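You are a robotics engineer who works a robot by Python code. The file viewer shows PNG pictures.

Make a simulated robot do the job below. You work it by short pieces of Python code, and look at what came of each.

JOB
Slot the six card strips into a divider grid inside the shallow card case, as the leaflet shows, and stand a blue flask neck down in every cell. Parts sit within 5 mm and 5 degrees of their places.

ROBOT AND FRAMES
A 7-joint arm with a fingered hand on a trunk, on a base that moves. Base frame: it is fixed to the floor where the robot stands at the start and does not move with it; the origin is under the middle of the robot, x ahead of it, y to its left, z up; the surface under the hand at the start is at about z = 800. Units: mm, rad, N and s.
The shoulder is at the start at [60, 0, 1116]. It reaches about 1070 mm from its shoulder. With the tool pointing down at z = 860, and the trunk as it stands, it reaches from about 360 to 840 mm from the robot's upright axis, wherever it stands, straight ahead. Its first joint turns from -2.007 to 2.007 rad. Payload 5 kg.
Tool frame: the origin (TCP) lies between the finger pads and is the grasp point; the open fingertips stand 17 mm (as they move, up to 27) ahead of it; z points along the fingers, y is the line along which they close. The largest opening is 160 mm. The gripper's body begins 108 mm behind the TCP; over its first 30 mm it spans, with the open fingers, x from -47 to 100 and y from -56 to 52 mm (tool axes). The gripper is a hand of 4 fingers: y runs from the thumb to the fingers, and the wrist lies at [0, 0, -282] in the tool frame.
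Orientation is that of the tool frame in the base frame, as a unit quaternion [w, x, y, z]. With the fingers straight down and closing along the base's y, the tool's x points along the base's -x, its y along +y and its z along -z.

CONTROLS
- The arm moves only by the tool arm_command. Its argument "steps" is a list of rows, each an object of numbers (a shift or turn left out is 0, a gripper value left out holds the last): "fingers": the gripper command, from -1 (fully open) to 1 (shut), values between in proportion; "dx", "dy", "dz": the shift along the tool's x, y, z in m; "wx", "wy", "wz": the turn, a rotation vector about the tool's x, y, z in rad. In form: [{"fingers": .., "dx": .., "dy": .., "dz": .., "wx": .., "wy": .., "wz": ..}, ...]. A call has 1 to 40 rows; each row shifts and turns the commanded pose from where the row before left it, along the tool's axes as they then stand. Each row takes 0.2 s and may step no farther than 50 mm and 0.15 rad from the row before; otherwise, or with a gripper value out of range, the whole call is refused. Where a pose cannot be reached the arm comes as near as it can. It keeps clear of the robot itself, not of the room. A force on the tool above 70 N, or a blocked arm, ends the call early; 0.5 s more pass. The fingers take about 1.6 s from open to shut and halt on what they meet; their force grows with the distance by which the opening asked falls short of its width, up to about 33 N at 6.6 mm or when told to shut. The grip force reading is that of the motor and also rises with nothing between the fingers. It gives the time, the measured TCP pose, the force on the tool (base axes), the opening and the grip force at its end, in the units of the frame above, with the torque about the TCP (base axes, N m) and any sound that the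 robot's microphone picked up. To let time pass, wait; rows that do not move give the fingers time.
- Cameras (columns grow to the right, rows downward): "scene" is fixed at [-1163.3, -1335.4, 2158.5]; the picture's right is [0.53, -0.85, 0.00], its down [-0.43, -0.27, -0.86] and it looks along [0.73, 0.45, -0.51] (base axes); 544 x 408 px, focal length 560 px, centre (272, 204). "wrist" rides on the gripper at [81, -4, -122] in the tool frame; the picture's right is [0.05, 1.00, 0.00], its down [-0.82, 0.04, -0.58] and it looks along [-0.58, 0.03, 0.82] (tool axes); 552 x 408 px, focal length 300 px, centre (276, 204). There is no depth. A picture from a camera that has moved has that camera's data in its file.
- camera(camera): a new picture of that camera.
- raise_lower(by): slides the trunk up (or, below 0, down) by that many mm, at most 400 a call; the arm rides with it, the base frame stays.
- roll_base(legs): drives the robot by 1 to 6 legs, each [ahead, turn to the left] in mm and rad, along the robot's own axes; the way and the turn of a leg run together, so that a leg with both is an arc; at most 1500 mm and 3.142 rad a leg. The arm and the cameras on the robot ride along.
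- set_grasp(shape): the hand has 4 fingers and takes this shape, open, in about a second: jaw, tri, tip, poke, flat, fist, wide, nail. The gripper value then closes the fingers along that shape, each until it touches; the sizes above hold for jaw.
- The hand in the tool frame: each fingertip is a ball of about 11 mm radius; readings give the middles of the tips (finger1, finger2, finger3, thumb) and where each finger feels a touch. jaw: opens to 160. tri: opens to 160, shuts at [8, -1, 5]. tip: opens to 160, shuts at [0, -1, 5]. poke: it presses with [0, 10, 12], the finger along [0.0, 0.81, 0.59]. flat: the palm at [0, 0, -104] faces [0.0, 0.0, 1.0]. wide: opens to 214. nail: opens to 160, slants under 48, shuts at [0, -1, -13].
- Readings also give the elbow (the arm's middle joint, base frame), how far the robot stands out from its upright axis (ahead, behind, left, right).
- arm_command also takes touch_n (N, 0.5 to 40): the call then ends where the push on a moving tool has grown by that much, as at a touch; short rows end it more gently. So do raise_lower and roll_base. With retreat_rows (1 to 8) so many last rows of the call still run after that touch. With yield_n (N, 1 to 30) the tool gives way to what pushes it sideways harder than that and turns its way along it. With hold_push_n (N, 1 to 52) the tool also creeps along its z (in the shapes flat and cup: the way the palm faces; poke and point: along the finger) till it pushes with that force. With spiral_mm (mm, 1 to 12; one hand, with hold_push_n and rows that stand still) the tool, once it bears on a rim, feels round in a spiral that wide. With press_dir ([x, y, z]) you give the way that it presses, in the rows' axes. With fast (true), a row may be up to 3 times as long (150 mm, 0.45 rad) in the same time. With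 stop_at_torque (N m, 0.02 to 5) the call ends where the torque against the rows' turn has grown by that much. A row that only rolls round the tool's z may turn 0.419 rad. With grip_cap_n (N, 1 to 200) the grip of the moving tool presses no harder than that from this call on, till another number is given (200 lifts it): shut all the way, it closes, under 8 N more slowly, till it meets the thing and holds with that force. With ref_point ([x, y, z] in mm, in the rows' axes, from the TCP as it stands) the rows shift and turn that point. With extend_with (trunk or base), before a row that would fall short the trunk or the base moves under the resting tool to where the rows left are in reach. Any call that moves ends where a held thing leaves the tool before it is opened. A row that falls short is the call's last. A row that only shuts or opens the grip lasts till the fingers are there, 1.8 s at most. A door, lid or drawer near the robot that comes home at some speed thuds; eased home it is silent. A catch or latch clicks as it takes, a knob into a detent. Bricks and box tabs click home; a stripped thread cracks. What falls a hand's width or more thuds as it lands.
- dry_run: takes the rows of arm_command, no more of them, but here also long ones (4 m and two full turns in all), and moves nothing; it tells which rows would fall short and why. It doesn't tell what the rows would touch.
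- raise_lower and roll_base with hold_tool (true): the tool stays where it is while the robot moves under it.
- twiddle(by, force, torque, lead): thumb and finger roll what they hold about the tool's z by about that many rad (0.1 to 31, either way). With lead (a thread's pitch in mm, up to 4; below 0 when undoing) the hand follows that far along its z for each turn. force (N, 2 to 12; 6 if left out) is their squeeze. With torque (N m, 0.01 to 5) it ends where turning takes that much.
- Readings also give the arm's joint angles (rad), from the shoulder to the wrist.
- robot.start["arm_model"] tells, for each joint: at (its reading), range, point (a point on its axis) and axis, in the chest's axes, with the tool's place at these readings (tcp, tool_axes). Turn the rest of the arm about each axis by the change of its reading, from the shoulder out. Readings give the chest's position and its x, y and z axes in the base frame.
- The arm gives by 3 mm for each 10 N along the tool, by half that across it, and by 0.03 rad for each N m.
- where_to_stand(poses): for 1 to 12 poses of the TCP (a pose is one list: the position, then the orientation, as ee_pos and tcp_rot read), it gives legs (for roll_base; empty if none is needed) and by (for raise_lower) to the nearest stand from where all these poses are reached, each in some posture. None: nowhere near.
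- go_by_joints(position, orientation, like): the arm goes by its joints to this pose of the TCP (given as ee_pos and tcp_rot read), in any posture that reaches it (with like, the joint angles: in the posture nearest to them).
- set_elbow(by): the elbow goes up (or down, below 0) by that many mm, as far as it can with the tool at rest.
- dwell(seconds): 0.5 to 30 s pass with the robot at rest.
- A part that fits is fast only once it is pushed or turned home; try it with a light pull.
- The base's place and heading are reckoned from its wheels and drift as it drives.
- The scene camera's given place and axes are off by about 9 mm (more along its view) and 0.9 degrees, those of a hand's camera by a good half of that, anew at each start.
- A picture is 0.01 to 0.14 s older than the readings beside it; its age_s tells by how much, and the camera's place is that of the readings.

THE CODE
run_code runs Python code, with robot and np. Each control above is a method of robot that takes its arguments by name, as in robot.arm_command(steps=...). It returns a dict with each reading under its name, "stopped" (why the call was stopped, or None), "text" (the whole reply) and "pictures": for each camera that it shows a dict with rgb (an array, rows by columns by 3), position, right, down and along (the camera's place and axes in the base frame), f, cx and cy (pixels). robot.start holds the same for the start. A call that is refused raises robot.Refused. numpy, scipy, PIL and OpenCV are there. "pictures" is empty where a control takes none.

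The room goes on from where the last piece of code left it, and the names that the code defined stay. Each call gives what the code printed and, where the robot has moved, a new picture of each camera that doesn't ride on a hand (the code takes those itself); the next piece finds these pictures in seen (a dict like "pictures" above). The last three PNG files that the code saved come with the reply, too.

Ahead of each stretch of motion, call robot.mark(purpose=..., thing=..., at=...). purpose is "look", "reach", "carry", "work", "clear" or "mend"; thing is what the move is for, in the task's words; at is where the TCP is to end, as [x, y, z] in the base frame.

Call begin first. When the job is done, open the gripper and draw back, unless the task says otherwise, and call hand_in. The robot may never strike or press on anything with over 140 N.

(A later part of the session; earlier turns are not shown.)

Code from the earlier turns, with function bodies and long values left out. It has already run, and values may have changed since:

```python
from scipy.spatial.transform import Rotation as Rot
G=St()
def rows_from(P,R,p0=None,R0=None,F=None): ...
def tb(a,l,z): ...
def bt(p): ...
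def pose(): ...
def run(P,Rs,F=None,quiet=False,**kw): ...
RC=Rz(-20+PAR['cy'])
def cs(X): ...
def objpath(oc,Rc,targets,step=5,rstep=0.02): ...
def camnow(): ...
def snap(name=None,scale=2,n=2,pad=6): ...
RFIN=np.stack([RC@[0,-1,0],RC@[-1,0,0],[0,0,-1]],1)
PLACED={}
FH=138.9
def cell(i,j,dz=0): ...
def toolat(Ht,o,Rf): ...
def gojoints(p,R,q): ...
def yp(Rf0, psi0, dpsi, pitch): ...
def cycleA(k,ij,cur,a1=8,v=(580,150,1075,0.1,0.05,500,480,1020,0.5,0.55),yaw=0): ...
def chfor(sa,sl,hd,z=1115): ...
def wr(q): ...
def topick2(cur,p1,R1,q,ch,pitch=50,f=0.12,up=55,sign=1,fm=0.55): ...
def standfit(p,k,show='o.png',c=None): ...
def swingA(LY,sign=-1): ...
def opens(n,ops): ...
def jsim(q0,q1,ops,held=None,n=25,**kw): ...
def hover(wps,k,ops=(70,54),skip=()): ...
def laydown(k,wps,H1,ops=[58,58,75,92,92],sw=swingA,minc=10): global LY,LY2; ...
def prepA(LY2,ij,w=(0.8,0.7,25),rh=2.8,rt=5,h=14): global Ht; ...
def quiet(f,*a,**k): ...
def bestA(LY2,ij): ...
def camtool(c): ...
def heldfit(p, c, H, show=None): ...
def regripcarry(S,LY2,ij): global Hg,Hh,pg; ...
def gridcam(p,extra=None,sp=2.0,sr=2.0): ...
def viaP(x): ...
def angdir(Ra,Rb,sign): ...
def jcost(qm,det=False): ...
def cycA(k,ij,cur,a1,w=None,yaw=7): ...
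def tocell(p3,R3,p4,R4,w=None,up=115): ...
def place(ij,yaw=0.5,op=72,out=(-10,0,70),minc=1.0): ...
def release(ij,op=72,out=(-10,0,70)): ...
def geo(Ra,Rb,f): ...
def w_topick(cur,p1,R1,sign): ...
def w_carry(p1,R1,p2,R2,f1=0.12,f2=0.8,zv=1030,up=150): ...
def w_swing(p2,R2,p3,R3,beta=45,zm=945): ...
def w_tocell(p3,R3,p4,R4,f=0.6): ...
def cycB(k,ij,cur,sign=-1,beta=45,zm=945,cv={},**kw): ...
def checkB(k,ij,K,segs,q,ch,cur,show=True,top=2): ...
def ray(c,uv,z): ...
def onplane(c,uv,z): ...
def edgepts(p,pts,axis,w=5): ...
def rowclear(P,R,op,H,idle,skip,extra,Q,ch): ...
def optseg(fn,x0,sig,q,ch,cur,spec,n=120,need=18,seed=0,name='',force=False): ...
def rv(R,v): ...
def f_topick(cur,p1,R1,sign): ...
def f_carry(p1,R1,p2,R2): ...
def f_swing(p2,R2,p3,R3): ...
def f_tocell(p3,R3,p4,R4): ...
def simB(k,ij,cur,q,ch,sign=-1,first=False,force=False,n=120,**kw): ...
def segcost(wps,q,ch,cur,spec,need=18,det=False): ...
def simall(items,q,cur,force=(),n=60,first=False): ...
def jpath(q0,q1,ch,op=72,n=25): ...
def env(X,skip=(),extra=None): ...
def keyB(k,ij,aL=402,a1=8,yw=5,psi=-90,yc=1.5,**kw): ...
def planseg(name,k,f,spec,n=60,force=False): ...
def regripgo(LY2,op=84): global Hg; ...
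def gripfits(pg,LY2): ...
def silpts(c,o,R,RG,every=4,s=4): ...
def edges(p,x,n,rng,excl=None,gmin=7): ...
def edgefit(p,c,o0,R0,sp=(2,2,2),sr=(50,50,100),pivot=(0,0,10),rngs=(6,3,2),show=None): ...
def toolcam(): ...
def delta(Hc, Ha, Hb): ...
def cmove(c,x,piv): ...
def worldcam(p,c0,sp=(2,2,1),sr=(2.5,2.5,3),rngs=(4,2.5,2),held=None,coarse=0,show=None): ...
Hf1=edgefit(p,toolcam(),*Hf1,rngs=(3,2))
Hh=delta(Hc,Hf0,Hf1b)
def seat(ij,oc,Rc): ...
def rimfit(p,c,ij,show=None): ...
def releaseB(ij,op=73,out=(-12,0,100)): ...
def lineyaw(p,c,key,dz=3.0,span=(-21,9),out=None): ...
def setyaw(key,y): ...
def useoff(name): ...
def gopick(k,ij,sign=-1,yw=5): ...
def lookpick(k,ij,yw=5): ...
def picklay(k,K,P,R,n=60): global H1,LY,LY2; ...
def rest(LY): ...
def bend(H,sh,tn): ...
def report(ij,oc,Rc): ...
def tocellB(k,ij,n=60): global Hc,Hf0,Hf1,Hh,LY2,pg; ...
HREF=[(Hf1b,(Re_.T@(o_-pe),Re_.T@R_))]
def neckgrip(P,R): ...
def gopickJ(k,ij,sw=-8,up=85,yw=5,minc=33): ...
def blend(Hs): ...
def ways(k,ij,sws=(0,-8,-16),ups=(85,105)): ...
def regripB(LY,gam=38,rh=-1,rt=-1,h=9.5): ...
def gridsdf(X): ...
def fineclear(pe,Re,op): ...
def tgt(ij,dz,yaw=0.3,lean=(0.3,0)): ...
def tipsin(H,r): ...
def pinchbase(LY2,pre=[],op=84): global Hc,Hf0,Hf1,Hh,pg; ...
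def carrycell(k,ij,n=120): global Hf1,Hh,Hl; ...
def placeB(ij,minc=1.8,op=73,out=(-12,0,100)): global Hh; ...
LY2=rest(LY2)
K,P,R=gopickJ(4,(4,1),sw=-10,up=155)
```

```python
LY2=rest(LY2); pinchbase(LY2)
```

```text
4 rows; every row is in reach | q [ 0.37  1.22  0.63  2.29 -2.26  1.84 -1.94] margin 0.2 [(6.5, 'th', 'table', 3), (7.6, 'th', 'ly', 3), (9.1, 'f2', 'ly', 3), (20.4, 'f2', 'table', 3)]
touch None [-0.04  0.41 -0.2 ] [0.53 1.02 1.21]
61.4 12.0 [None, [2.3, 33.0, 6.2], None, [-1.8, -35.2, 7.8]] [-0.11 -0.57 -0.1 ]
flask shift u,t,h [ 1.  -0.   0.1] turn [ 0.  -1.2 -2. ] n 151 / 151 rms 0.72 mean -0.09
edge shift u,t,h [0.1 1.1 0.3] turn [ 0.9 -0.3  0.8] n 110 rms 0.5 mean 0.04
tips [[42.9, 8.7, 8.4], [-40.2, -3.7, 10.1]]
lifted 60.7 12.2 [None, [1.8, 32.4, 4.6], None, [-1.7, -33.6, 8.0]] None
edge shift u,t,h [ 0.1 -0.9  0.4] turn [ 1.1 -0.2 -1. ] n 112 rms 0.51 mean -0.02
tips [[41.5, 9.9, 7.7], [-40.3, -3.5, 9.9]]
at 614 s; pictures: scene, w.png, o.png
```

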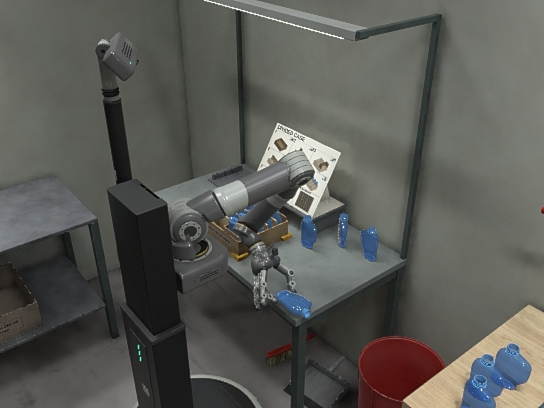

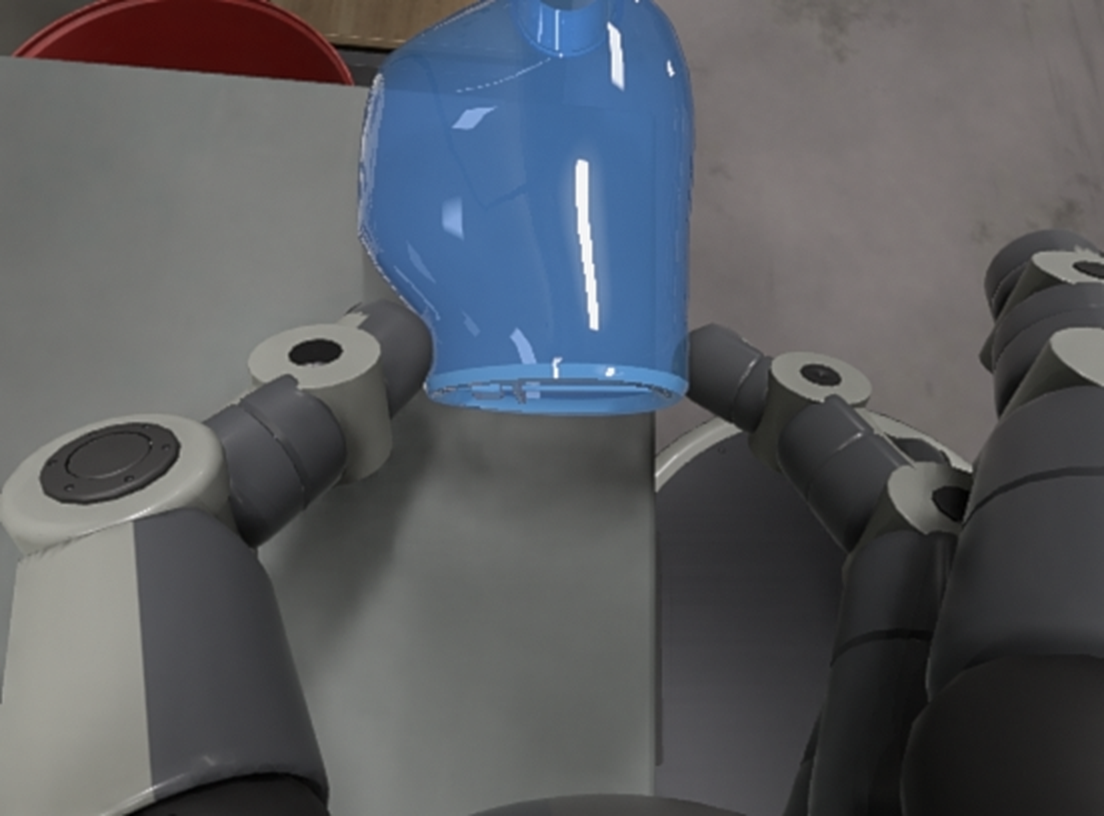

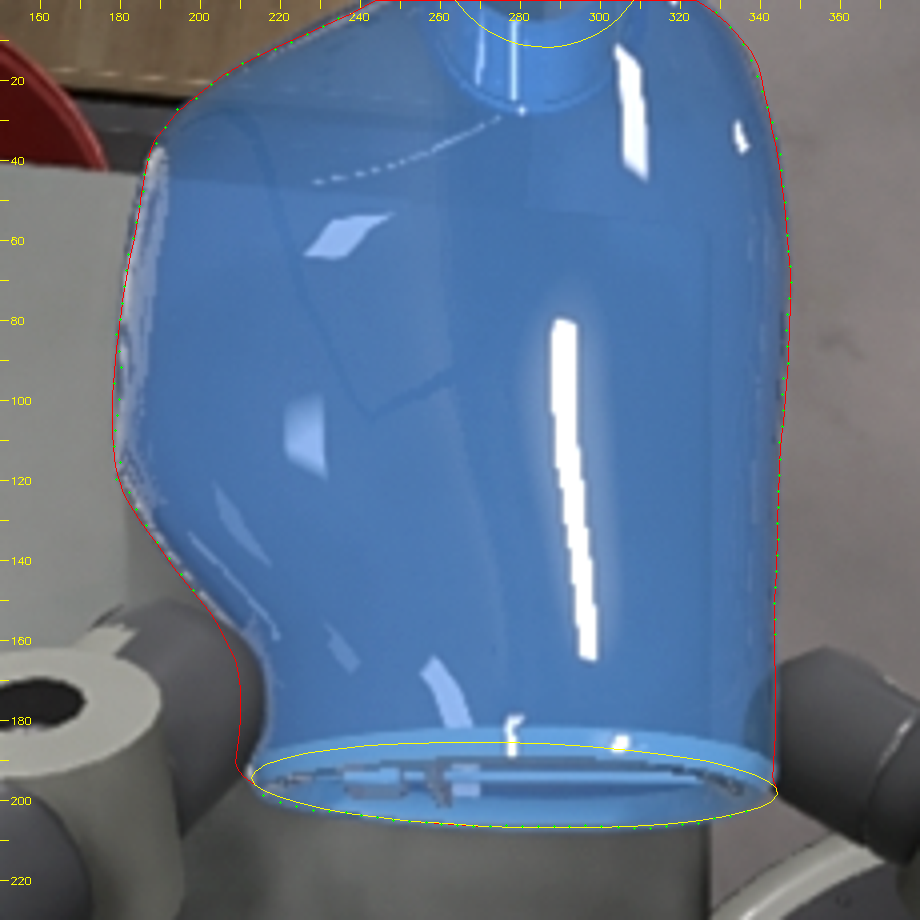

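```python
carrycell(4,(4,1))
```

```text
roll of earlier grips against this fit [-1.6 -0.9 -2.8 -2.5  0.1 -0.4 -0.1]
tocell  24 rows pen 0.0 [-0.12  0.85  1.29  2.09 -2.06  1.71  0.19] sw -47 m 0.2 q2 0.77 q6 1.7 dq 0.15 tight 5.0 / 4.0 ('flask', 'table') 0
every row is in reach
60.2 12.2 [None, [2.2, 32.1, 5.5], None, [-1.1, -34.5, 8.0]]
edge shift u,t,h [-0.1 -0.4 -0.3] turn [-0.6  0.2 -1.4] n 109 rms 0.64 mean -0.01
cam [ 4.1  0.2 -1.8] [ 1.3  5.2 -3.3] {'g2': (7, 0.1), 'g3': (4, -0.2), 'Lt3': (2, -0.1), 'cL': (7, 0.0)} {'c00': (25, -0.0, 0.7), 'c01': (30, -0.3, 0.7), 'c02': (12, -0.2, 0.5), 'c12': (22, -0.5, 0.4), 'c11': (31, -0.5, 0.4), 'c10': (37, -0.5, 0.6), 'c22': (28, -0.3, 0.5), 'c32': (37, -0.2, 0.6), 'c42': (40, -0.5, 0.5), 'c21': (33, -0.3, 0.8), 'c31': (38, -0.5, 0.4)}
tool by picture - est [ 3.8 -0.2 -2.5]
base [  6.4   0.5 115.1] neck [  0.1   0.5 115.2] turn [-2.6 -0.  -1.7]
at 619 s; pictures: scene, w.png, o1.png, o.png
```

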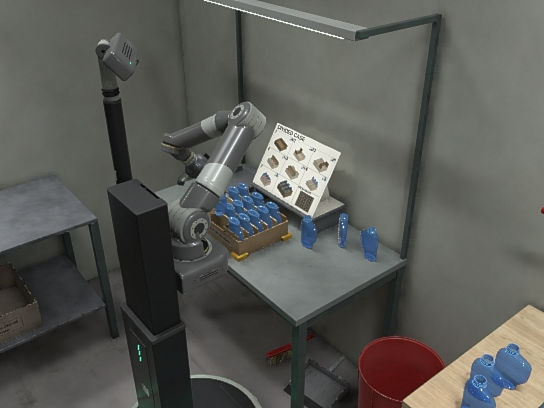

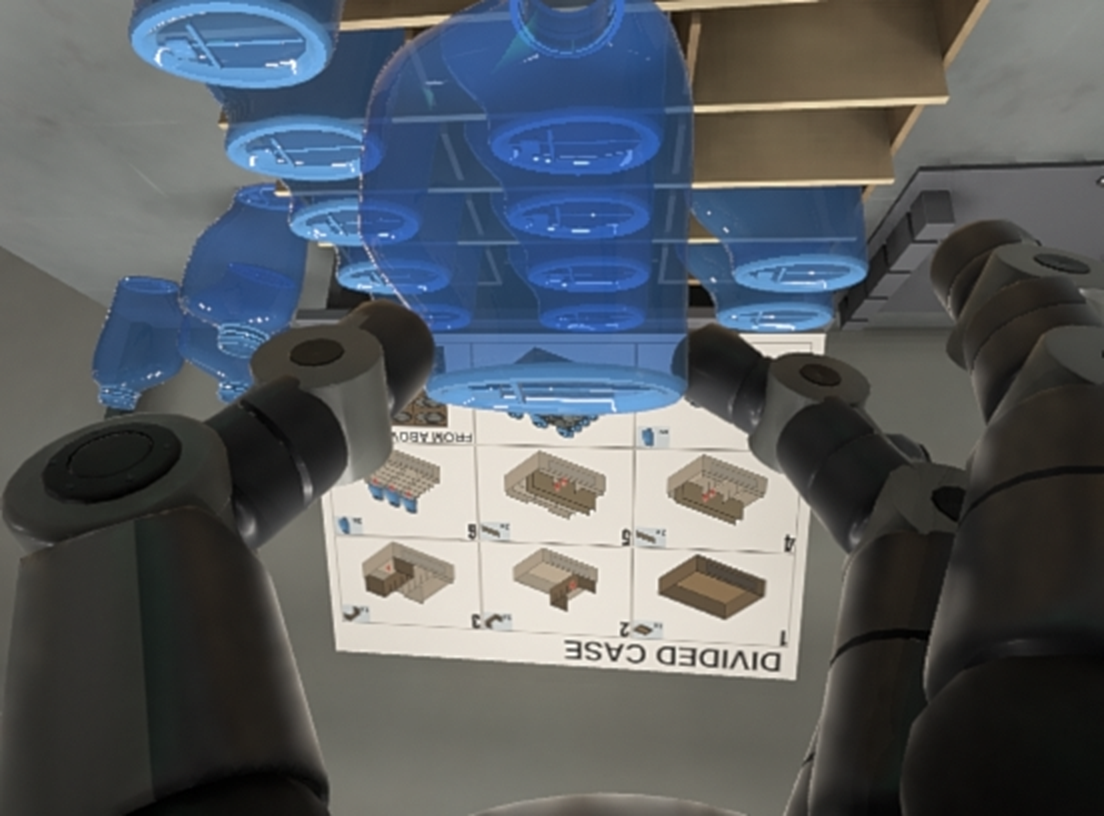

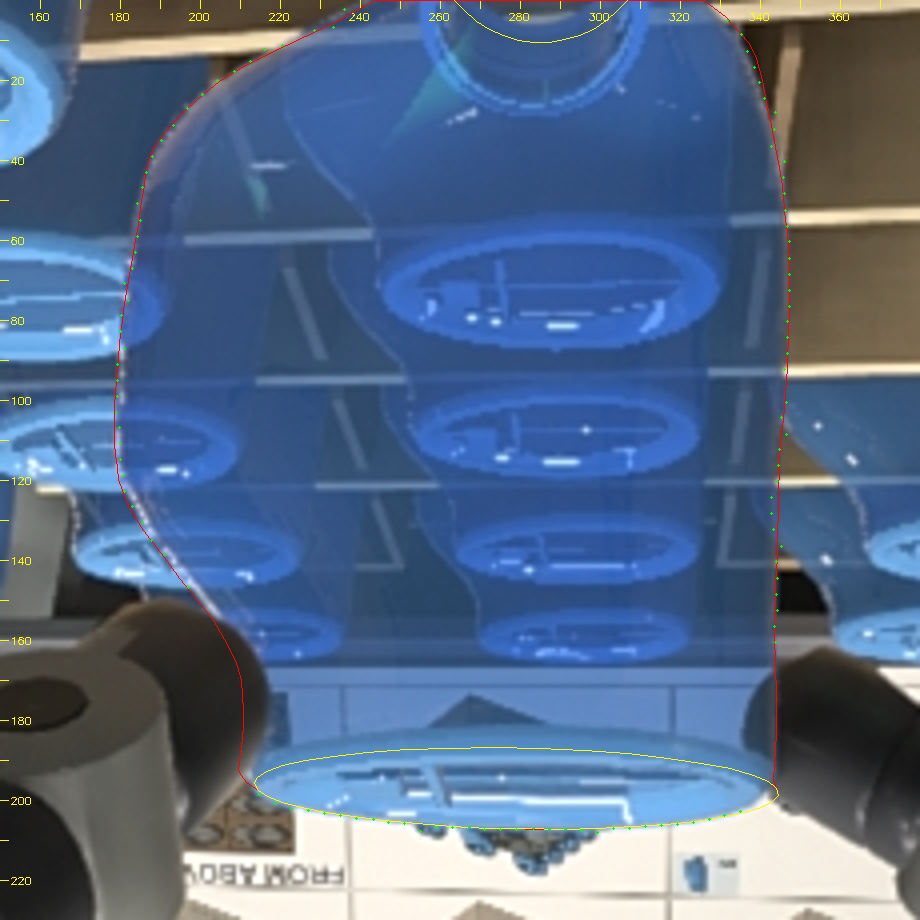

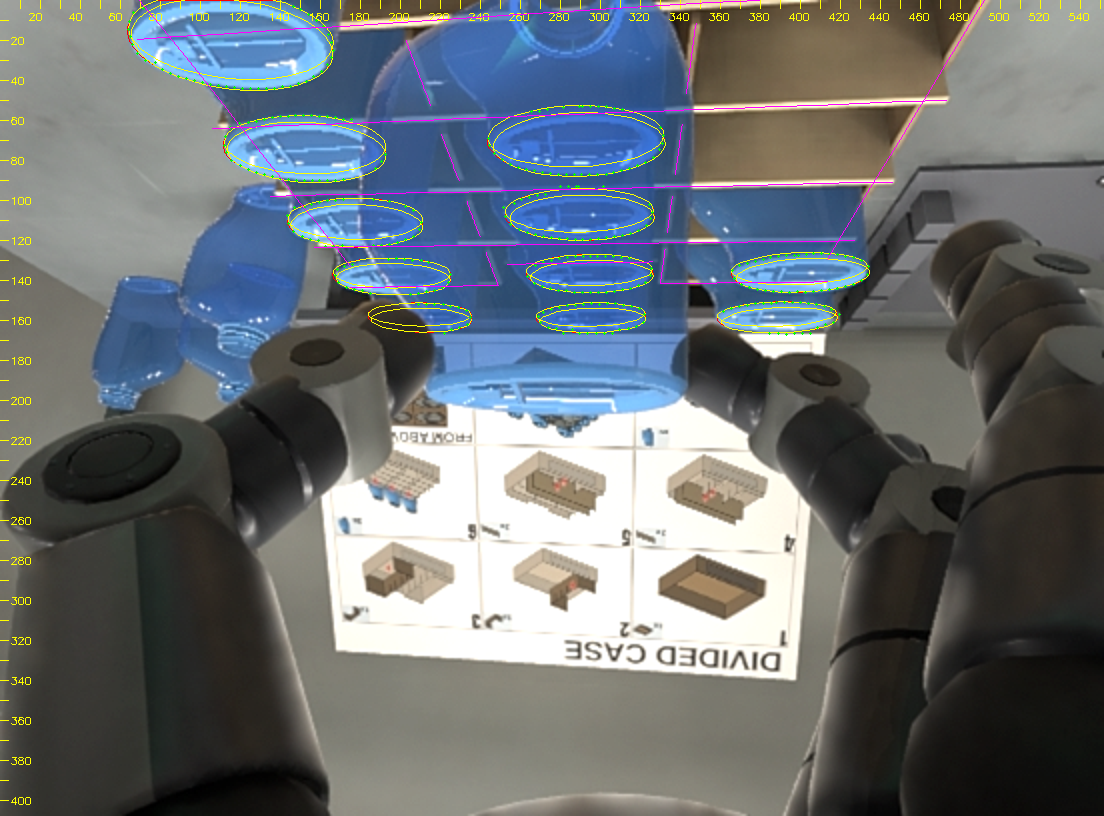

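```python
placeB((4,1))
```

```text
neck by references - by own grip [[2.6, 0.7, -0.1], [2.9, 0.6, -0.1], [2.4, 0.5, -0.0], [2.0, 0.4, 0.0], [2.5, 0.5, 0.0], [1.0, -0.7, -0.0], [3.2, 0.1, -0.1]]
roll of earlier grips against this fit [-0.1  0.6 -1.3 -1.1  1.5  1.   1.3]
every row is in reach [(5.6, 'f1', 'grid'), (14.6, 'th', 'c42'), (17.8, 'f2', 'grid'), (24.1, 'th', 'grid')]
force [ 0.37  0.45 -0.2 ]
cam [-2.  -0.1  1.5] [ 4.   1.6 -2.1] {'g2': (5, 1.4), 'Lt3': (1, 0.2), 'Lt4': (4, 0.1), 'Lwt': (6, -0.0), 'Lwt2': (1, 0.5), 'Rt0': (3, 0.2), 'Rt1': (1, 0.6), 'Rwt': (1, -0.6), 'cL': (2, 1.0)} {'c00': (8, -0.2, 0.6), 'c01': (31, 0.1, 1.0), 'c02': (22, -0.0, 0.7), 'c12': (16, -0.2, 0.8), 'c11': (36, 0.2, 0.8), 'c42': (37, -0.1, 0.8), 'c21': (41, 0.0, 0.9), 'c31': (38, 0.3, 0.8)}
base [-6.  -1.7  9.3] neck [-5.1 -0.3  9.3] turn [ 0.3 -0.6 -0.4]
Traceback (most recent call last):
  File "code217", line 1, in <module>
    placeB((4,1))
    ~~~~~~^^^^^^^
  File "code189", line 11, in placeB
    assert np.abs(cs(oc+Rc[:,2]*FH)-cs(cell(*ij,7-FH))).max()<4
           ^^^^^^^^^^^^^^^^^^^^^^^^^^^^^^^^^^^^^^^^^^^^^^^^^^^^
AssertionError
at 621 s; pictures: scene, o1.png
```

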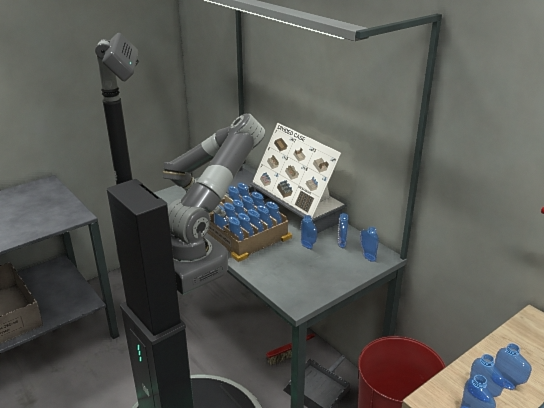

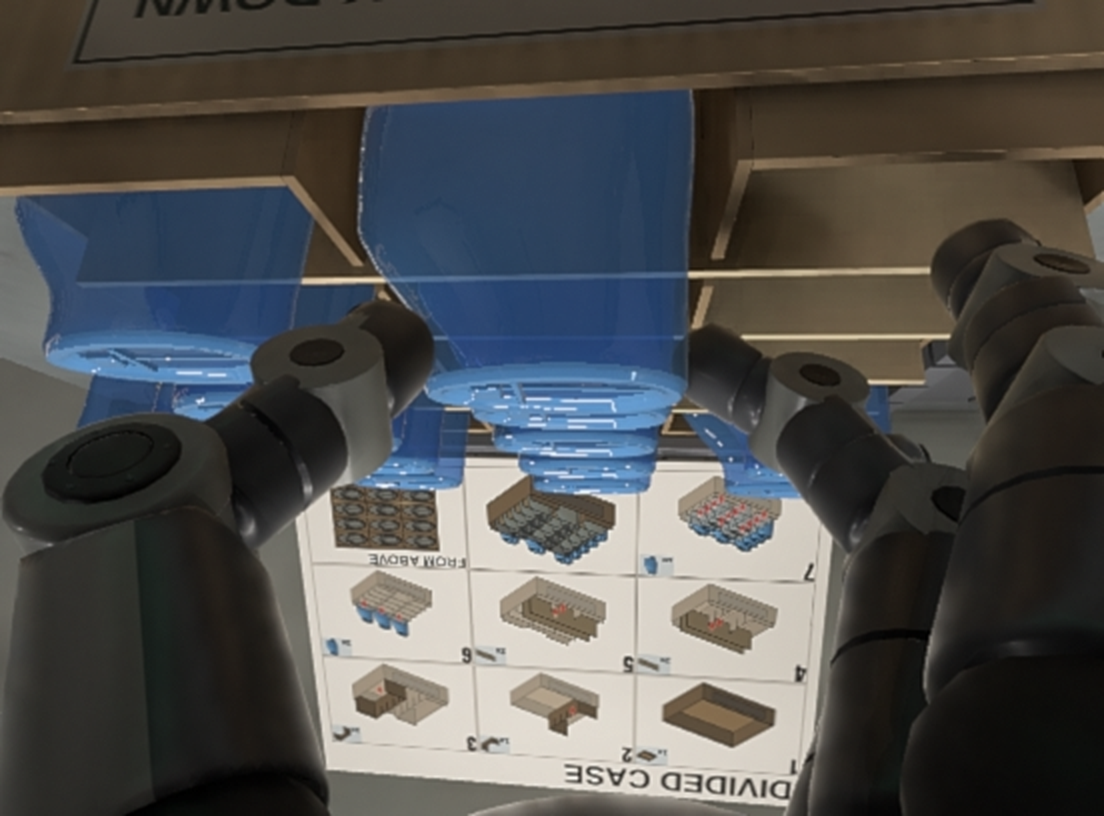

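```python
import linecache
ij=(4,1)
for i in range(3):
    p=snap('o1.png'); c=worldcam(p,camnow(),sp=(3,3,1),held=Hf1,show='o.png'); ec,Rec=camtool(c); report(ij,ec+Rec@Hh[0],Rec@Hh[1])
e,Re=pose(); report(ij,e+Re@Hh[0],Re@Hh[1])
```

```text
cam [-2.  -0.   1.4] [ 4.1  1.2 -2.3] {'g2': (5, 1.3), 'Lt3': (1, 0.2), 'Lt4': (4, 0.1), 'Lwt': (6, -0.1), 'Lwt2': (1, 0.4), 'Rt0': (3, 0.1), 'Rt1': (1, 0.6), 'Rwt': (1, -0.4), 'cL': (1, 0.1)} {'c00': (8, -0.3, 0.6), 'c01': (31, -0.0, 1.1), 'c02': (22, -0.0, 0.7), 'c12': (15, -0.1, 0.8), 'c11': (36, 0.3, 0.9), 'c42': (37, -0.1, 0.8), 'c21': (40, -0.0, 0.9), 'c31': (37, 0.3, 0.8)}
base [-6.  -1.7  9.3] neck [-5.1 -0.3  9.3] turn [ 0.4 -0.6 -0.4]
cam [-2.1 -0.2  1.6] [ 4.6  1.6 -1.8] {'g2': (5, 1.4), 'Lt3': (1, 0.2), 'Lt4': (4, 0.1), 'Lwt': (6, 0.0), 'Lwt2': (1, 0.5), 'Rt0': (3, 0.2), 'Rt1': (1, 0.7), 'Rwt': (1, -0.5), 'cL': (1, 0.0)} {'c00': (8, -0.2, 0.7), 'c01': (31, -0.0, 1.1), 'c02': (23, -0.0, 0.7), 'c12': (15, -0.3, 0.9), 'c11': (36, 0.2, 0.8), 'c42': (37, -0.1, 0.9), 'c21': (41, 0.0, 0.9), 'c31': (38, 0.3, 0.8)}
base [-6.  -1.7  9.3] neck [-5.2 -0.3  9.3] turn [ 0.3 -0.6 -0.4]
cam [-2.  -0.1  1.5] [ 4.2  1.7 -2. ] {'g2': (5, 1.4), 'Lt3': (1, 0.2), 'Lt4': (4, 0.1), 'Lwt': (6, -0.0), 'Lwt2': (1, 0.5), 'Rt0': (3, 0.2), 'Rt1': (1, 0.7), 'Rwt': (1, -0.6), 'cL': (1, 1.9)} {'c00': (7, -0.5, 0.7), 'c01': (31, 0.0, 1.0), 'c02': (22, -0.1, 0.7), 'c12': (16, -0.2, 0.8), 'c11': (36, 0.3, 0.8), 'c42': (37, -0.2, 0.8), 'c21': (41, 0.1, 0.8), 'c31': (38, 0.3, 0.8)}
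base [-6.  -1.7  9.3] neck [-5.2 -0.3  9.3] turn [ 0.3 -0.6 -0.4]
base [-3.9 -1.5  8.1] neck [-2.8 -0.7  8.1] turn [ 0.4 -0.3 -0.5]
at 621 s; pictures: o1.png, o.png
```

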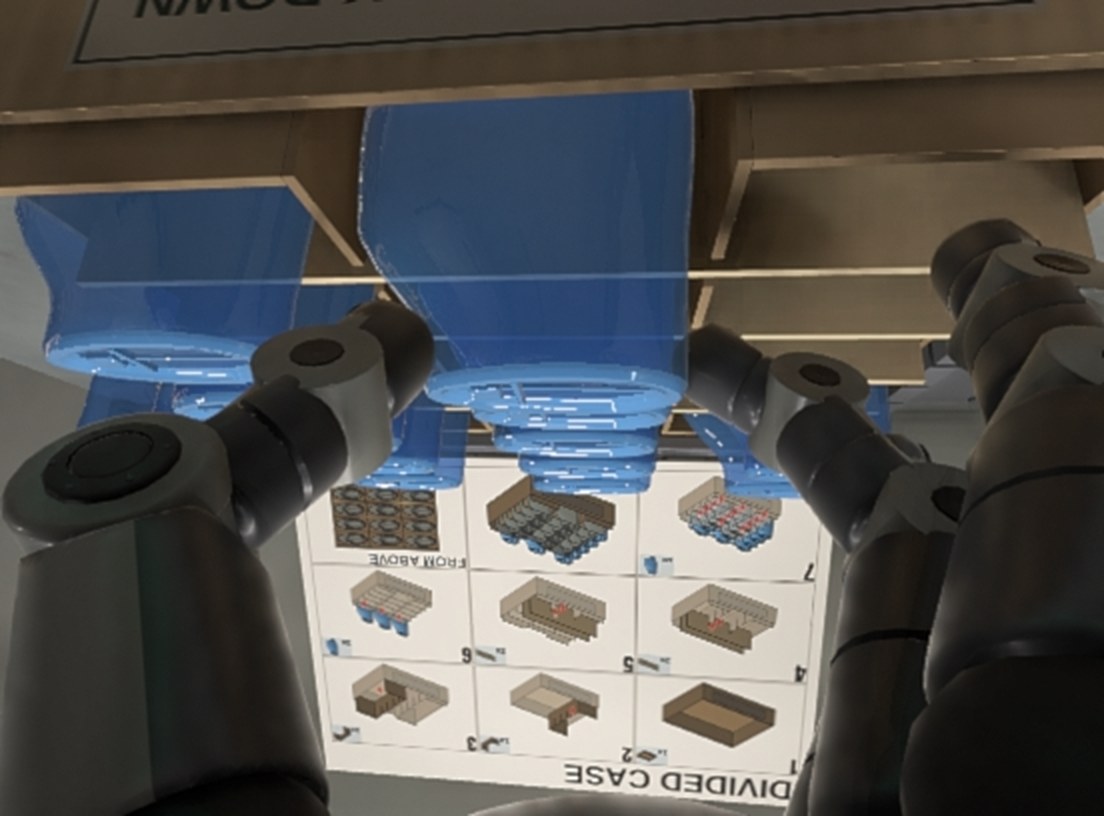

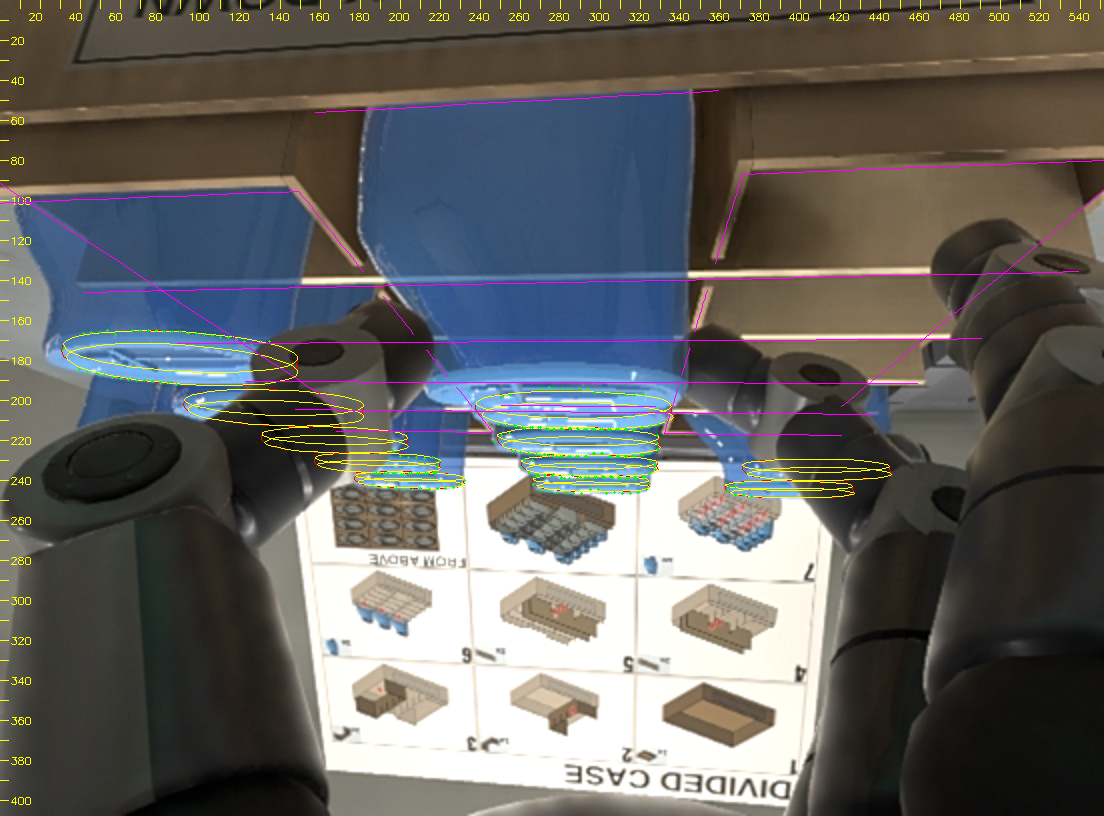

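```python
c0=camnow()
for da in (2,4,6):
    c1=cmove(c0,np.r_[tb(da,0,0),0,0,0],c0[0])
    c=worldcam(p,c1,sp=(3,3,1.5),held=Hf1,show='o%d.png'%da); ec,Rec=camtool(c); report(ij,ec+Rec@Hh[0],Rec@Hh[1])
```

```text
cam [ 0.1 -0.1  1. ] [ 6.1  2.6 -1.8] {'g2': (6, -0.0), 'g3': (9, 0.2), 'Lt3': (2, 0.1), 'Lt4': (4, 0.0), 'Lwt': (10, 0.1), 'Lwt2': (1, 0.4), 'Rt0': (3, 1.5), 'Rt1': (1, 1.6), 'Rwt': (1, -0.6), 'cL': (1, 1.7), 'cF': (14, -0.1)} {'c00': (7, -0.0, 0.6), 'c01': (31, -0.0, 0.9), 'c02': (25, -0.2, 0.5), 'c12': (14, -0.2, 0.8), 'c11': (37, 0.2, 0.7), 'c42': (43, -0.5, 1.1), 'c21': (43, 0.0, 1.0), 'c31': (40, 0.6, 0.6)}
base [-2.  -1.5  8.5] neck [-1.3  0.1  8.6] turn [ 0.3 -0.7 -0.4]
cam [-2.5 -0.   1.9] [ 3.5  4.5 -1.7] {'g2': (6, -0.0), 'g3': (9, 0.1), 'Lt3': (2, 0.1), 'Lt4': (4, 0.0), 'Lwt': (10, 0.1), 'Lwt2': (1, 0.4), 'Rt0': (3, 0.1), 'Rt1': (1, 0.6), 'Rwt': (1, -0.4), 'cL': (1, 1.6), 'cF': (14, -0.0)} {'c00': (7, -0.1, 0.6), 'c01': (31, 0.1, 1.0), 'c02': (21, -0.1, 0.7), 'c12': (15, -0.1, 1.0), 'c11': (37, 0.1, 0.9), 'c42': (19, 0.7, 1.0), 'c21': (37, 0.4, 1.0), 'c31': (41, 0.7, 0.7)}
base [-2.7 -1.6  9.3] neck [-2.2 -0.3  9.3] turn [ 0.2 -0.5 -0.4]
cam [-4.6 -0.2  2.1] [ 3.6  4.9 -0.7] {'g2': (6, 0.0), 'g3': (9, 0.1), 'Lt3': (2, 0.0), 'Lt4': (4, 0.0), 'Lwt': (10, 0.2), 'Lwt2': (1, 0.4), 'Rt0': (3, 0.0), 'Rt1': (1, 0.5), 'Rwt': (1, -0.4), 'Rwt2': (3, -1.0), 'cL': (2, 0.9), 'cR': (1, -0.1), 'cF': (14, -0.1)} {'c00': (8, -0.1, 0.6), 'c01': (31, 0.0, 1.0), 'c02': (23, -0.1, 0.8), 'c12': (15, -0.1, 1.0), 'c11': (37, 0.1, 0.9), 'c42': (12, 0.5, 0.7), 'c21': (37, 0.3, 1.0), 'c31': (37, 0.8, 0.6)}
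base [-2.7 -1.6  9.4] neck [-2.3 -0.3  9.4] turn [ 0.2 -0.5 -0.5]
at 621 s; pictures: o2.png, o4.png, o6.png
```

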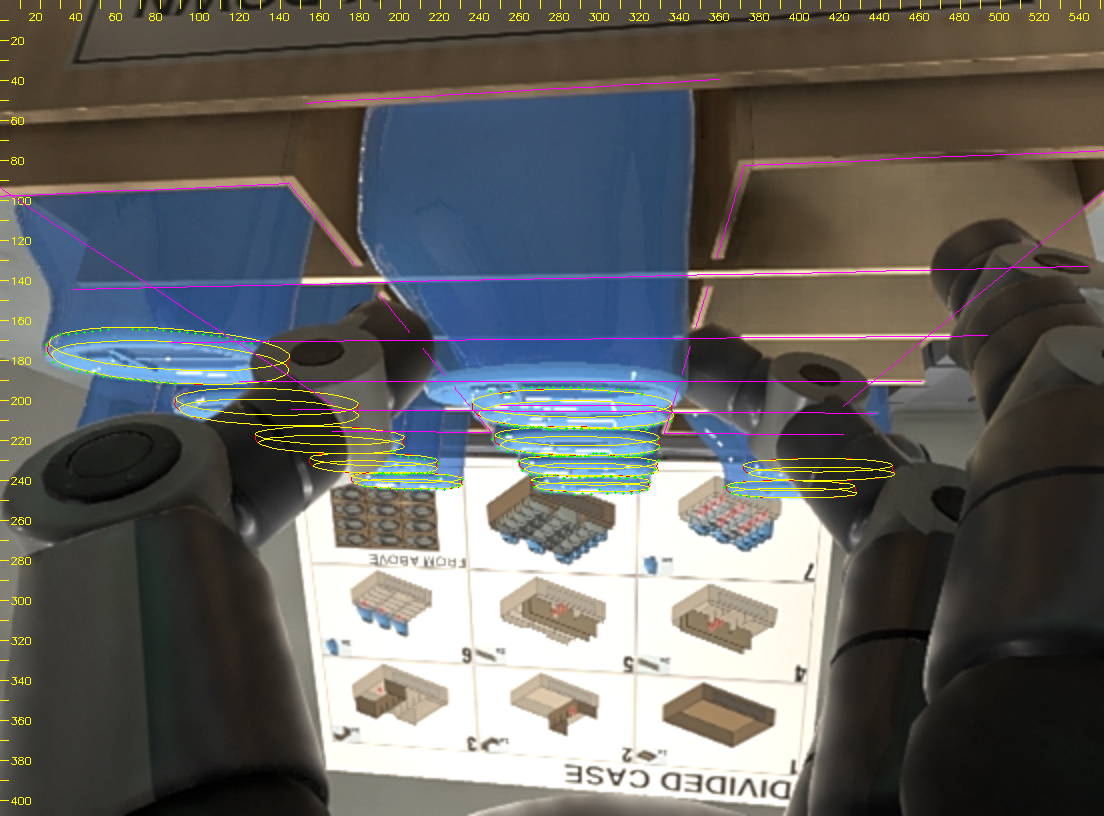

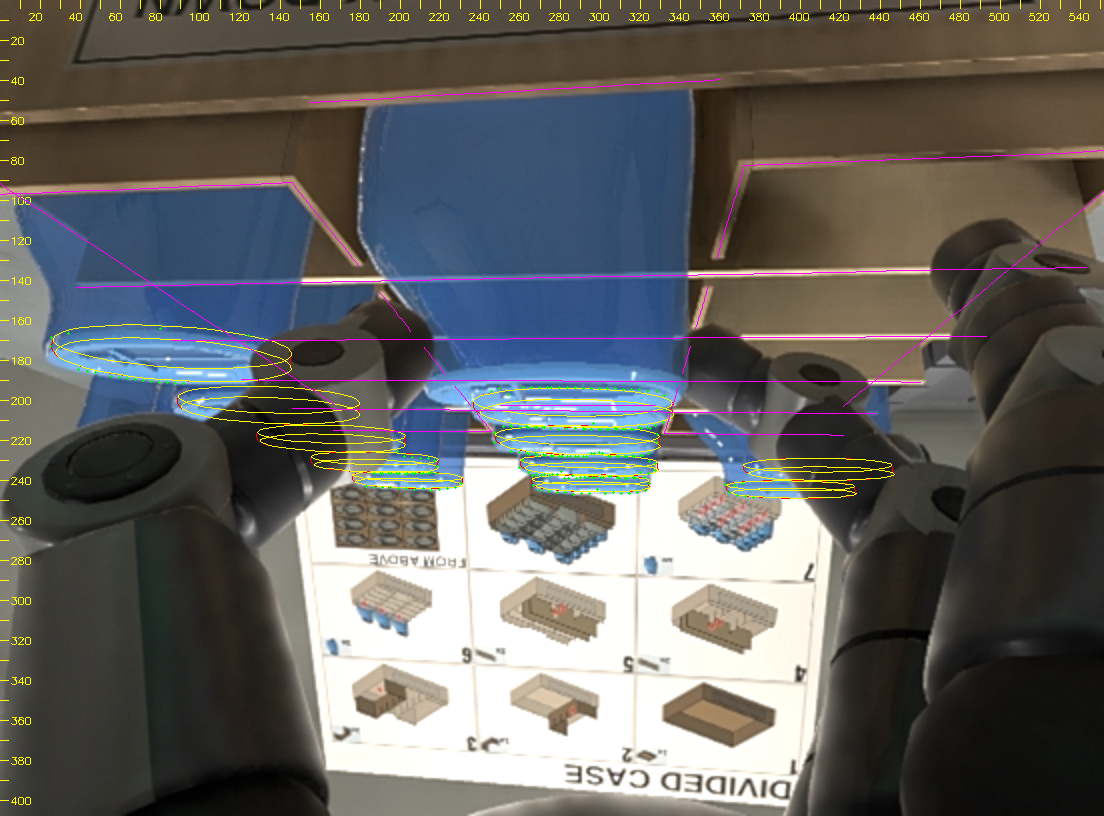

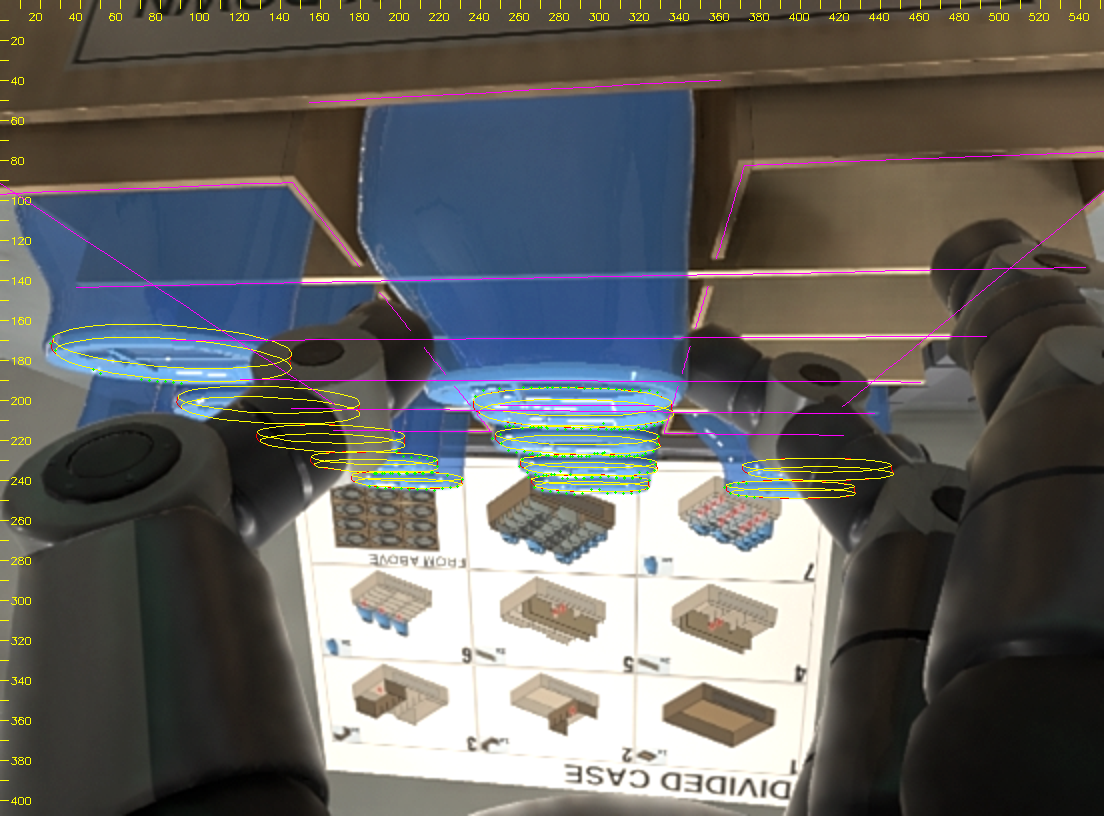

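```python
def lowfit(p,ij,show=None):
    c0=camnow(); res=[]
    for da in (0,2,4):
        c=worldcam(p,cmove(c0,np.r_[tb(da,0,0),0,0,0],c0[0]),sp=(3,3,1.2),held=Hf1,show=show if da==2 else None); ec,Rec=camtool(c); res.append((bt(ec)[0],ec,Rec)); report(ij,ec+Rec@Hh[0],Rec@Hh[1])
    res.sort(key=lambda t:t[0]); return res[1][1],res[1][2]
def finishB(ij,ec,Rec,op=73,out=(-12,0,100)):
    oc,Rc=ec+Rec@Hh[0],Rec@Hh[1]; report(ij,oc,Rc)
    assert np.abs(cs(oc+Rc[:,2]*FH)-cs(cell(*ij,7-FH))).max()<4
    G.est=(ec,Rec); r=seat(ij,oc,Rc); dz=(pose()[0]+pose()[1]@Hh[0])[2]-cell(*ij)[2]; assert dz<2.0,'stopped high'
    p,c=releaseB(ij,op,out); key='c%d%d'%ij; y=lineyaw(p,c,key); print('yaw by mould line',y); setyaw(key,y[0]); G.lastpc=(p,c)
    dx=cs(PLACED[key][0])-cs(cell(*ij)); yin=-np.degrees(Rot.from_matrix(RFIN.T@Rc).as_rotvec()[2])
    HREF.append((Hf1,bend(Hh,[0,0,0],[0.6*np.degrees(dx[0]/125),0.6*np.degrees(-dx[1]/125),yin-y[0]])))
def placeB(ij,minc=1.8,op=73,out=(-12,0,100)):
    global Hh
    ec,Rec=G.vis; alt=[delta(t,f,Hf1) for f,t in HREF]
    print('neck by references - by own grip',[(RC.T@Rec@((h[0]+h[1][:,2]*FH)-(Hh[0]+Hh[1][:,2]*FH))).round(1).tolist() for h in alt])
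    Hh=blend([Hh]+alt); G.est=(ec,Rec); oc,Rc=ec+Rec@Hh[0],Rec@Hh[1]
    P,R=objpath(oc,Rc,[(*tgt(ij,99),10),(*tgt(ij,7),19)],rstep=0.03); pe,Re=toolat(Hh,*tgt(ij,-1))
    t=robot.dry_run(steps=rows_from(P+[pe],R+[Re]))['text']; cl=fineclear(pe,Re,op); print(t[:21],cl)
    assert t.startswith('every') and cl[0][0]>minc,'not clear'
    r=run(P,R,quiet=True); assert not r['stopped']; print('force',bt(r['force']))
    p=snap('w.png'); ec,Rec=lowfit(p,ij,'o1.png'); finishB(ij,ec,Rec,op,out)
c=worldcam(p,cmove(c0,np.r_[tb(2,0,0),0,0,0],c0[0]),sp=(3,3,1.5),held=Hf1); ec,Rec=camtool(c)
finishB((4,1),ec,Rec)
```

```text
cam [ 0.1 -0.1  1. ] [ 6.1  2.6 -1.8] {'g2': (6, -0.0), 'g3': (9, 0.2), 'Lt3': (2, 0.1), 'Lt4': (4, 0.0), 'Lwt': (10, 0.1), 'Lwt2': (1, 0.4), 'Rt0': (3, 1.5), 'Rt1': (1, 1.6), 'Rwt': (1, -0.6), 'cL': (1, 1.7), 'cF': (14, -0.1)} {'c00': (7, -0.0, 0.6), 'c01': (31, -0.0, 0.9), 'c02': (25, -0.2, 0.5), 'c12': (14, -0.2, 0.8), 'c11': (37, 0.2, 0.7), 'c42': (43, -0.5, 1.1), 'c21': (43, 0.0, 1.0), 'c31': (40, 0.6, 0.6)}
base [-2.  -1.5  8.5] neck [-1.3  0.1  8.6] turn [ 0.3 -0.7 -0.4]
t 622.7 tb [451.98  65.27 938.4 ] err [-0.99 -0.34  4.35] [-6.13 -2.64  1.85] F [-0.73 -0.05  2.  ] M [-0.0, -0.02, 0.01] open 60.2 grip 12.3 stop stopped in row 5: the force on the tool changed by as much as was asked; the commanded pos
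    {'touch': [None, [2.3, 31.9, 5.3], None, [-0.5, -34.0, 8.2]], 'joint angles': [-0.241, 1.058, 1.082, 2.107, -2.3, 1.698, 0.396]}
touch at -0.1 [-0.73 -0.05  2.  ] [None, [2.3, 31.9, 5.3], None, [-0.5, -34.0, 8.2]]
open 71.7 None
t 625.7 tb [ 439.29   66.46 1039.6 ] err [-0.69  1.11  1.2 ] [2.04 4.67 5.06] F [-0.02 -0.54  0.  ] M [-0.02, 0.02, -0.02] open 71.8 grip 0.1 stop 
    {'joint angles': [-0.147, 0.881, 1.276, 2.128, -2.117, 1.745, 0.251]}
cam [1.7 0.1 0.3] [-0.3  4.1 -3.4] {'g0': (2, 0.3), 'g1': (2, 0.3), 'g2': (9, 0.2), 'g3': (11, 0.0), 'Lt0': (2, 0.2), 'Lt1': (2, 0.2), 'Lt2': (2, 0.3), 'Lt3': (3, 0.3), 'Lt4': (2, 0.3), 'Lwt2': (1, -0.8), 'Rt0': (3, 0.3), 'Rt1': (3, 0.3), 'Rt2': (2, 0.2), 'Rt3': (2, 0.2), 'Rt4': (2, 0.1), 'Rwt': (1, 0.8), 'cL': (6, 0.1)} {'c00': (7, -0.8, 0.4), 'c01': (27, -0.5, 0.9), 'c02': (17, -0.4, 0.8), 'c12': (21, -0.6, 0.8), 'c11': (33, -0.4, 0.9), 'c10': (32, -0.5, 0.9), 'c22': (36, -0.4, 0.8), 'c32': (43, -0.3, 0.8), 'c42': (55, -0.3, 0.7), 'c21': (39, -0.4, 0.7), 'c31': (46, -0.3, 0.6)}
cell (4, 1) off x,y,yaw [ 0.7 -0.9  2.2] n 77 rms 0.51
yaw by mould line (0.5, 24)
at 626 s; pictures: scene, w.png, o.png
```

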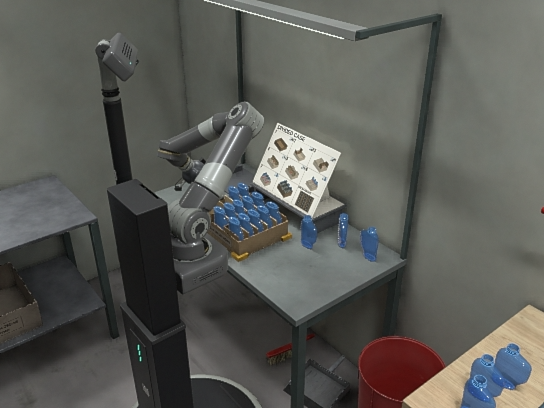

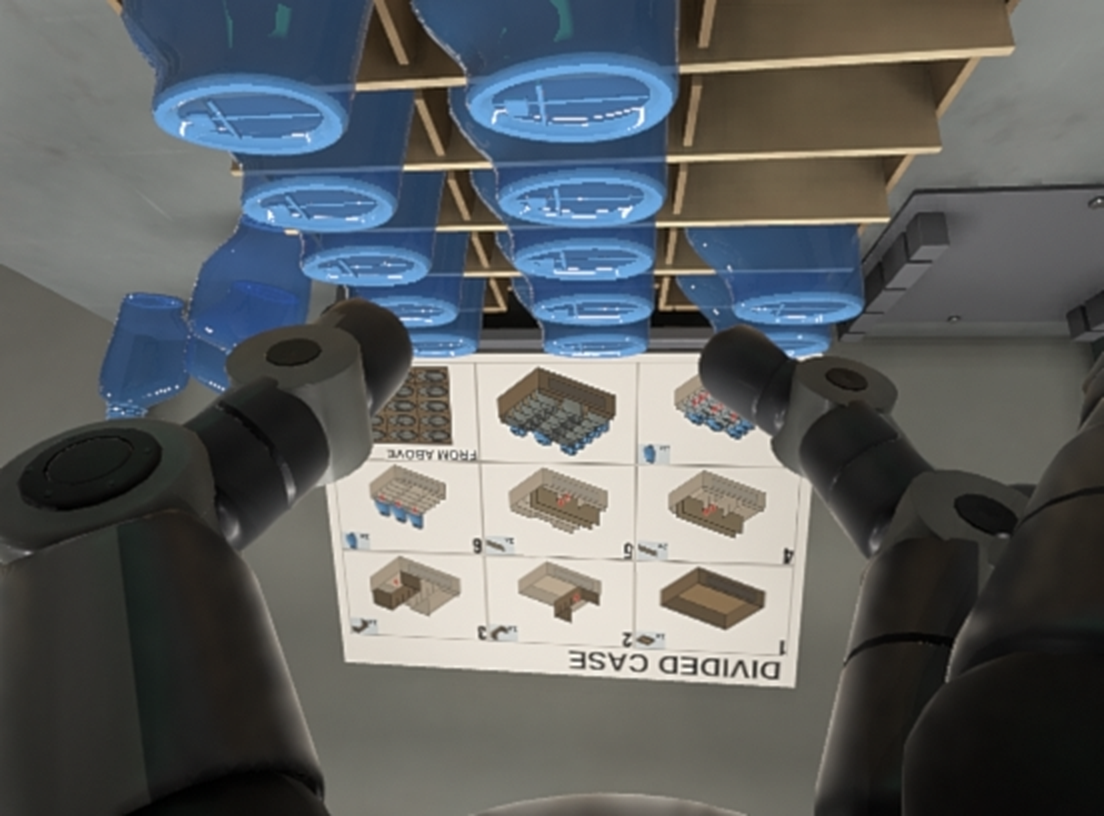

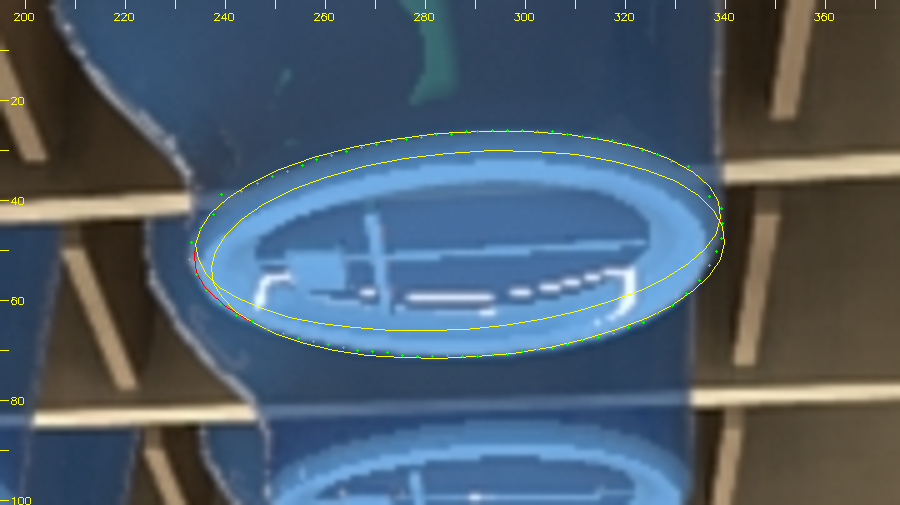

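```python
ways(5,(2,0),sws=(0,-8,-16),ups=(85,120,150,180))
```

```text
swivel -48
[(24.7, 'cam', 'leaflet', 0), (39.2, 'th', 'shelf', 0), (42.6, 'th', 'leaflet', 0)]
85 0 [-0.16  0.7  -0.    1.44 -0.32  1.17  1.4 ] (101, 68, 1039, -1, ('f1', 'c12'), np.float64(1.8))
85 -8 [-0.02  0.71  0.21  1.44 -0.49  1.18  1.5 ] (78, 55, 1039, 15, ('f2', 'c22'), np.float64(1.63))
85 -16 [ 0.11  0.74  0.42  1.44 -0.66  1.21  1.6 ] (58, 43, 1039, 22, ('th', 'c32'), np.float64(1.46))
120 0 [-0.16  0.66 -0.    1.41 -0.35  1.25  1.37] (100, 67, 1059, 14, ('f1', 'c12'), np.float64(1.77))
120 -8 [-0.02  0.67  0.22  1.41 -0.51  1.26  1.47] (78, 54, 1059, 29, ('f2', 'c22'), np.float64(1.61))
120 -16 [ 0.12  0.7   0.43  1.41 -0.67  1.29  1.56] (58, 42, 1059, 38, ('th', 'c32'), np.float64(1.45))
150 0 [-0.16  0.63 -0.    1.38 -0.37  1.33  1.35] (100, 55, 1089, 25, ('f1', 'c12'), np.float64(1.74))
150 -8 [-0.01  0.64  0.23  1.38 -0.53  1.34  1.44] (78, 42, 1089, 40, ('f2', 'c22'), np.float64(1.59))
150 -16 [ 0.13  0.67  0.44  1.38 -0.68  1.36  1.53] (59, 30, 1089, 49, ('th', 'c32'), np.float64(1.44))
180 0 [-0.16  0.61 -0.    1.35 -0.4   1.41  1.32] (100, 45, 1119, 34, ('f1', 'c11'), np.float64(1.72))
180 -8 [-0.01  0.62  0.23  1.35 -0.55  1.41  1.41] (78, 32, 1119, 50, ('f2', 'c22'), np.float64(1.57))
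180 -16 [ 0.13  0.65  0.45  1.35 -0.7   1.44  1.49] (60, 21, 1119, 59, ('th', 'c32'), np.float64(1.42))
at 626 s; pictures: none, as the robot has not moved
```

```python
K,P,R=gopickJ(5,(2,0),sw=-9,up=175)
```

```text
[ 0.01  0.62  0.26  1.35 -0.56  1.4   1.42] (76, 32, 1114, 50, ('f2', 'c22'), np.float64(1.55))
t 629.2 tb [ 713.37 -206.39 1114.8 ] err [ 0.19 -1.09  1.  ] [-0.75  3.93  4.47] F [ 0.03 -0.09  0.2 ] M [0.01, -0.02, 0.0] open 72.4 grip 0.0 stop 
    {'joint angles': [0.0, 0.623, 0.25, 1.351, -0.557, 1.407, 1.414]}
neck [ 709.53 -202.83  939.67] moved [-3.67  3.27  0.  ] score 74
flask shift u,t,h [-0.4 -0.1  0. ] turn [0.3 0.  0.2] n 69 / 284 rms 0.52 mean 0.06
yaw -93.5 was -93.7
8 rows; every row is in reach | q [-0.01  0.83  0.23  1.48 -0.5   1.    1.6 ] margin 0.95 [(8.7, 'f2', 5, 7), (10.3, 'th', 5, 7), (27.9, 'cam', 'leaflet', 7), (41.7, 'th', 'shelf', 7)]
at 629 s; pictures: scene, w.png, o.png
```

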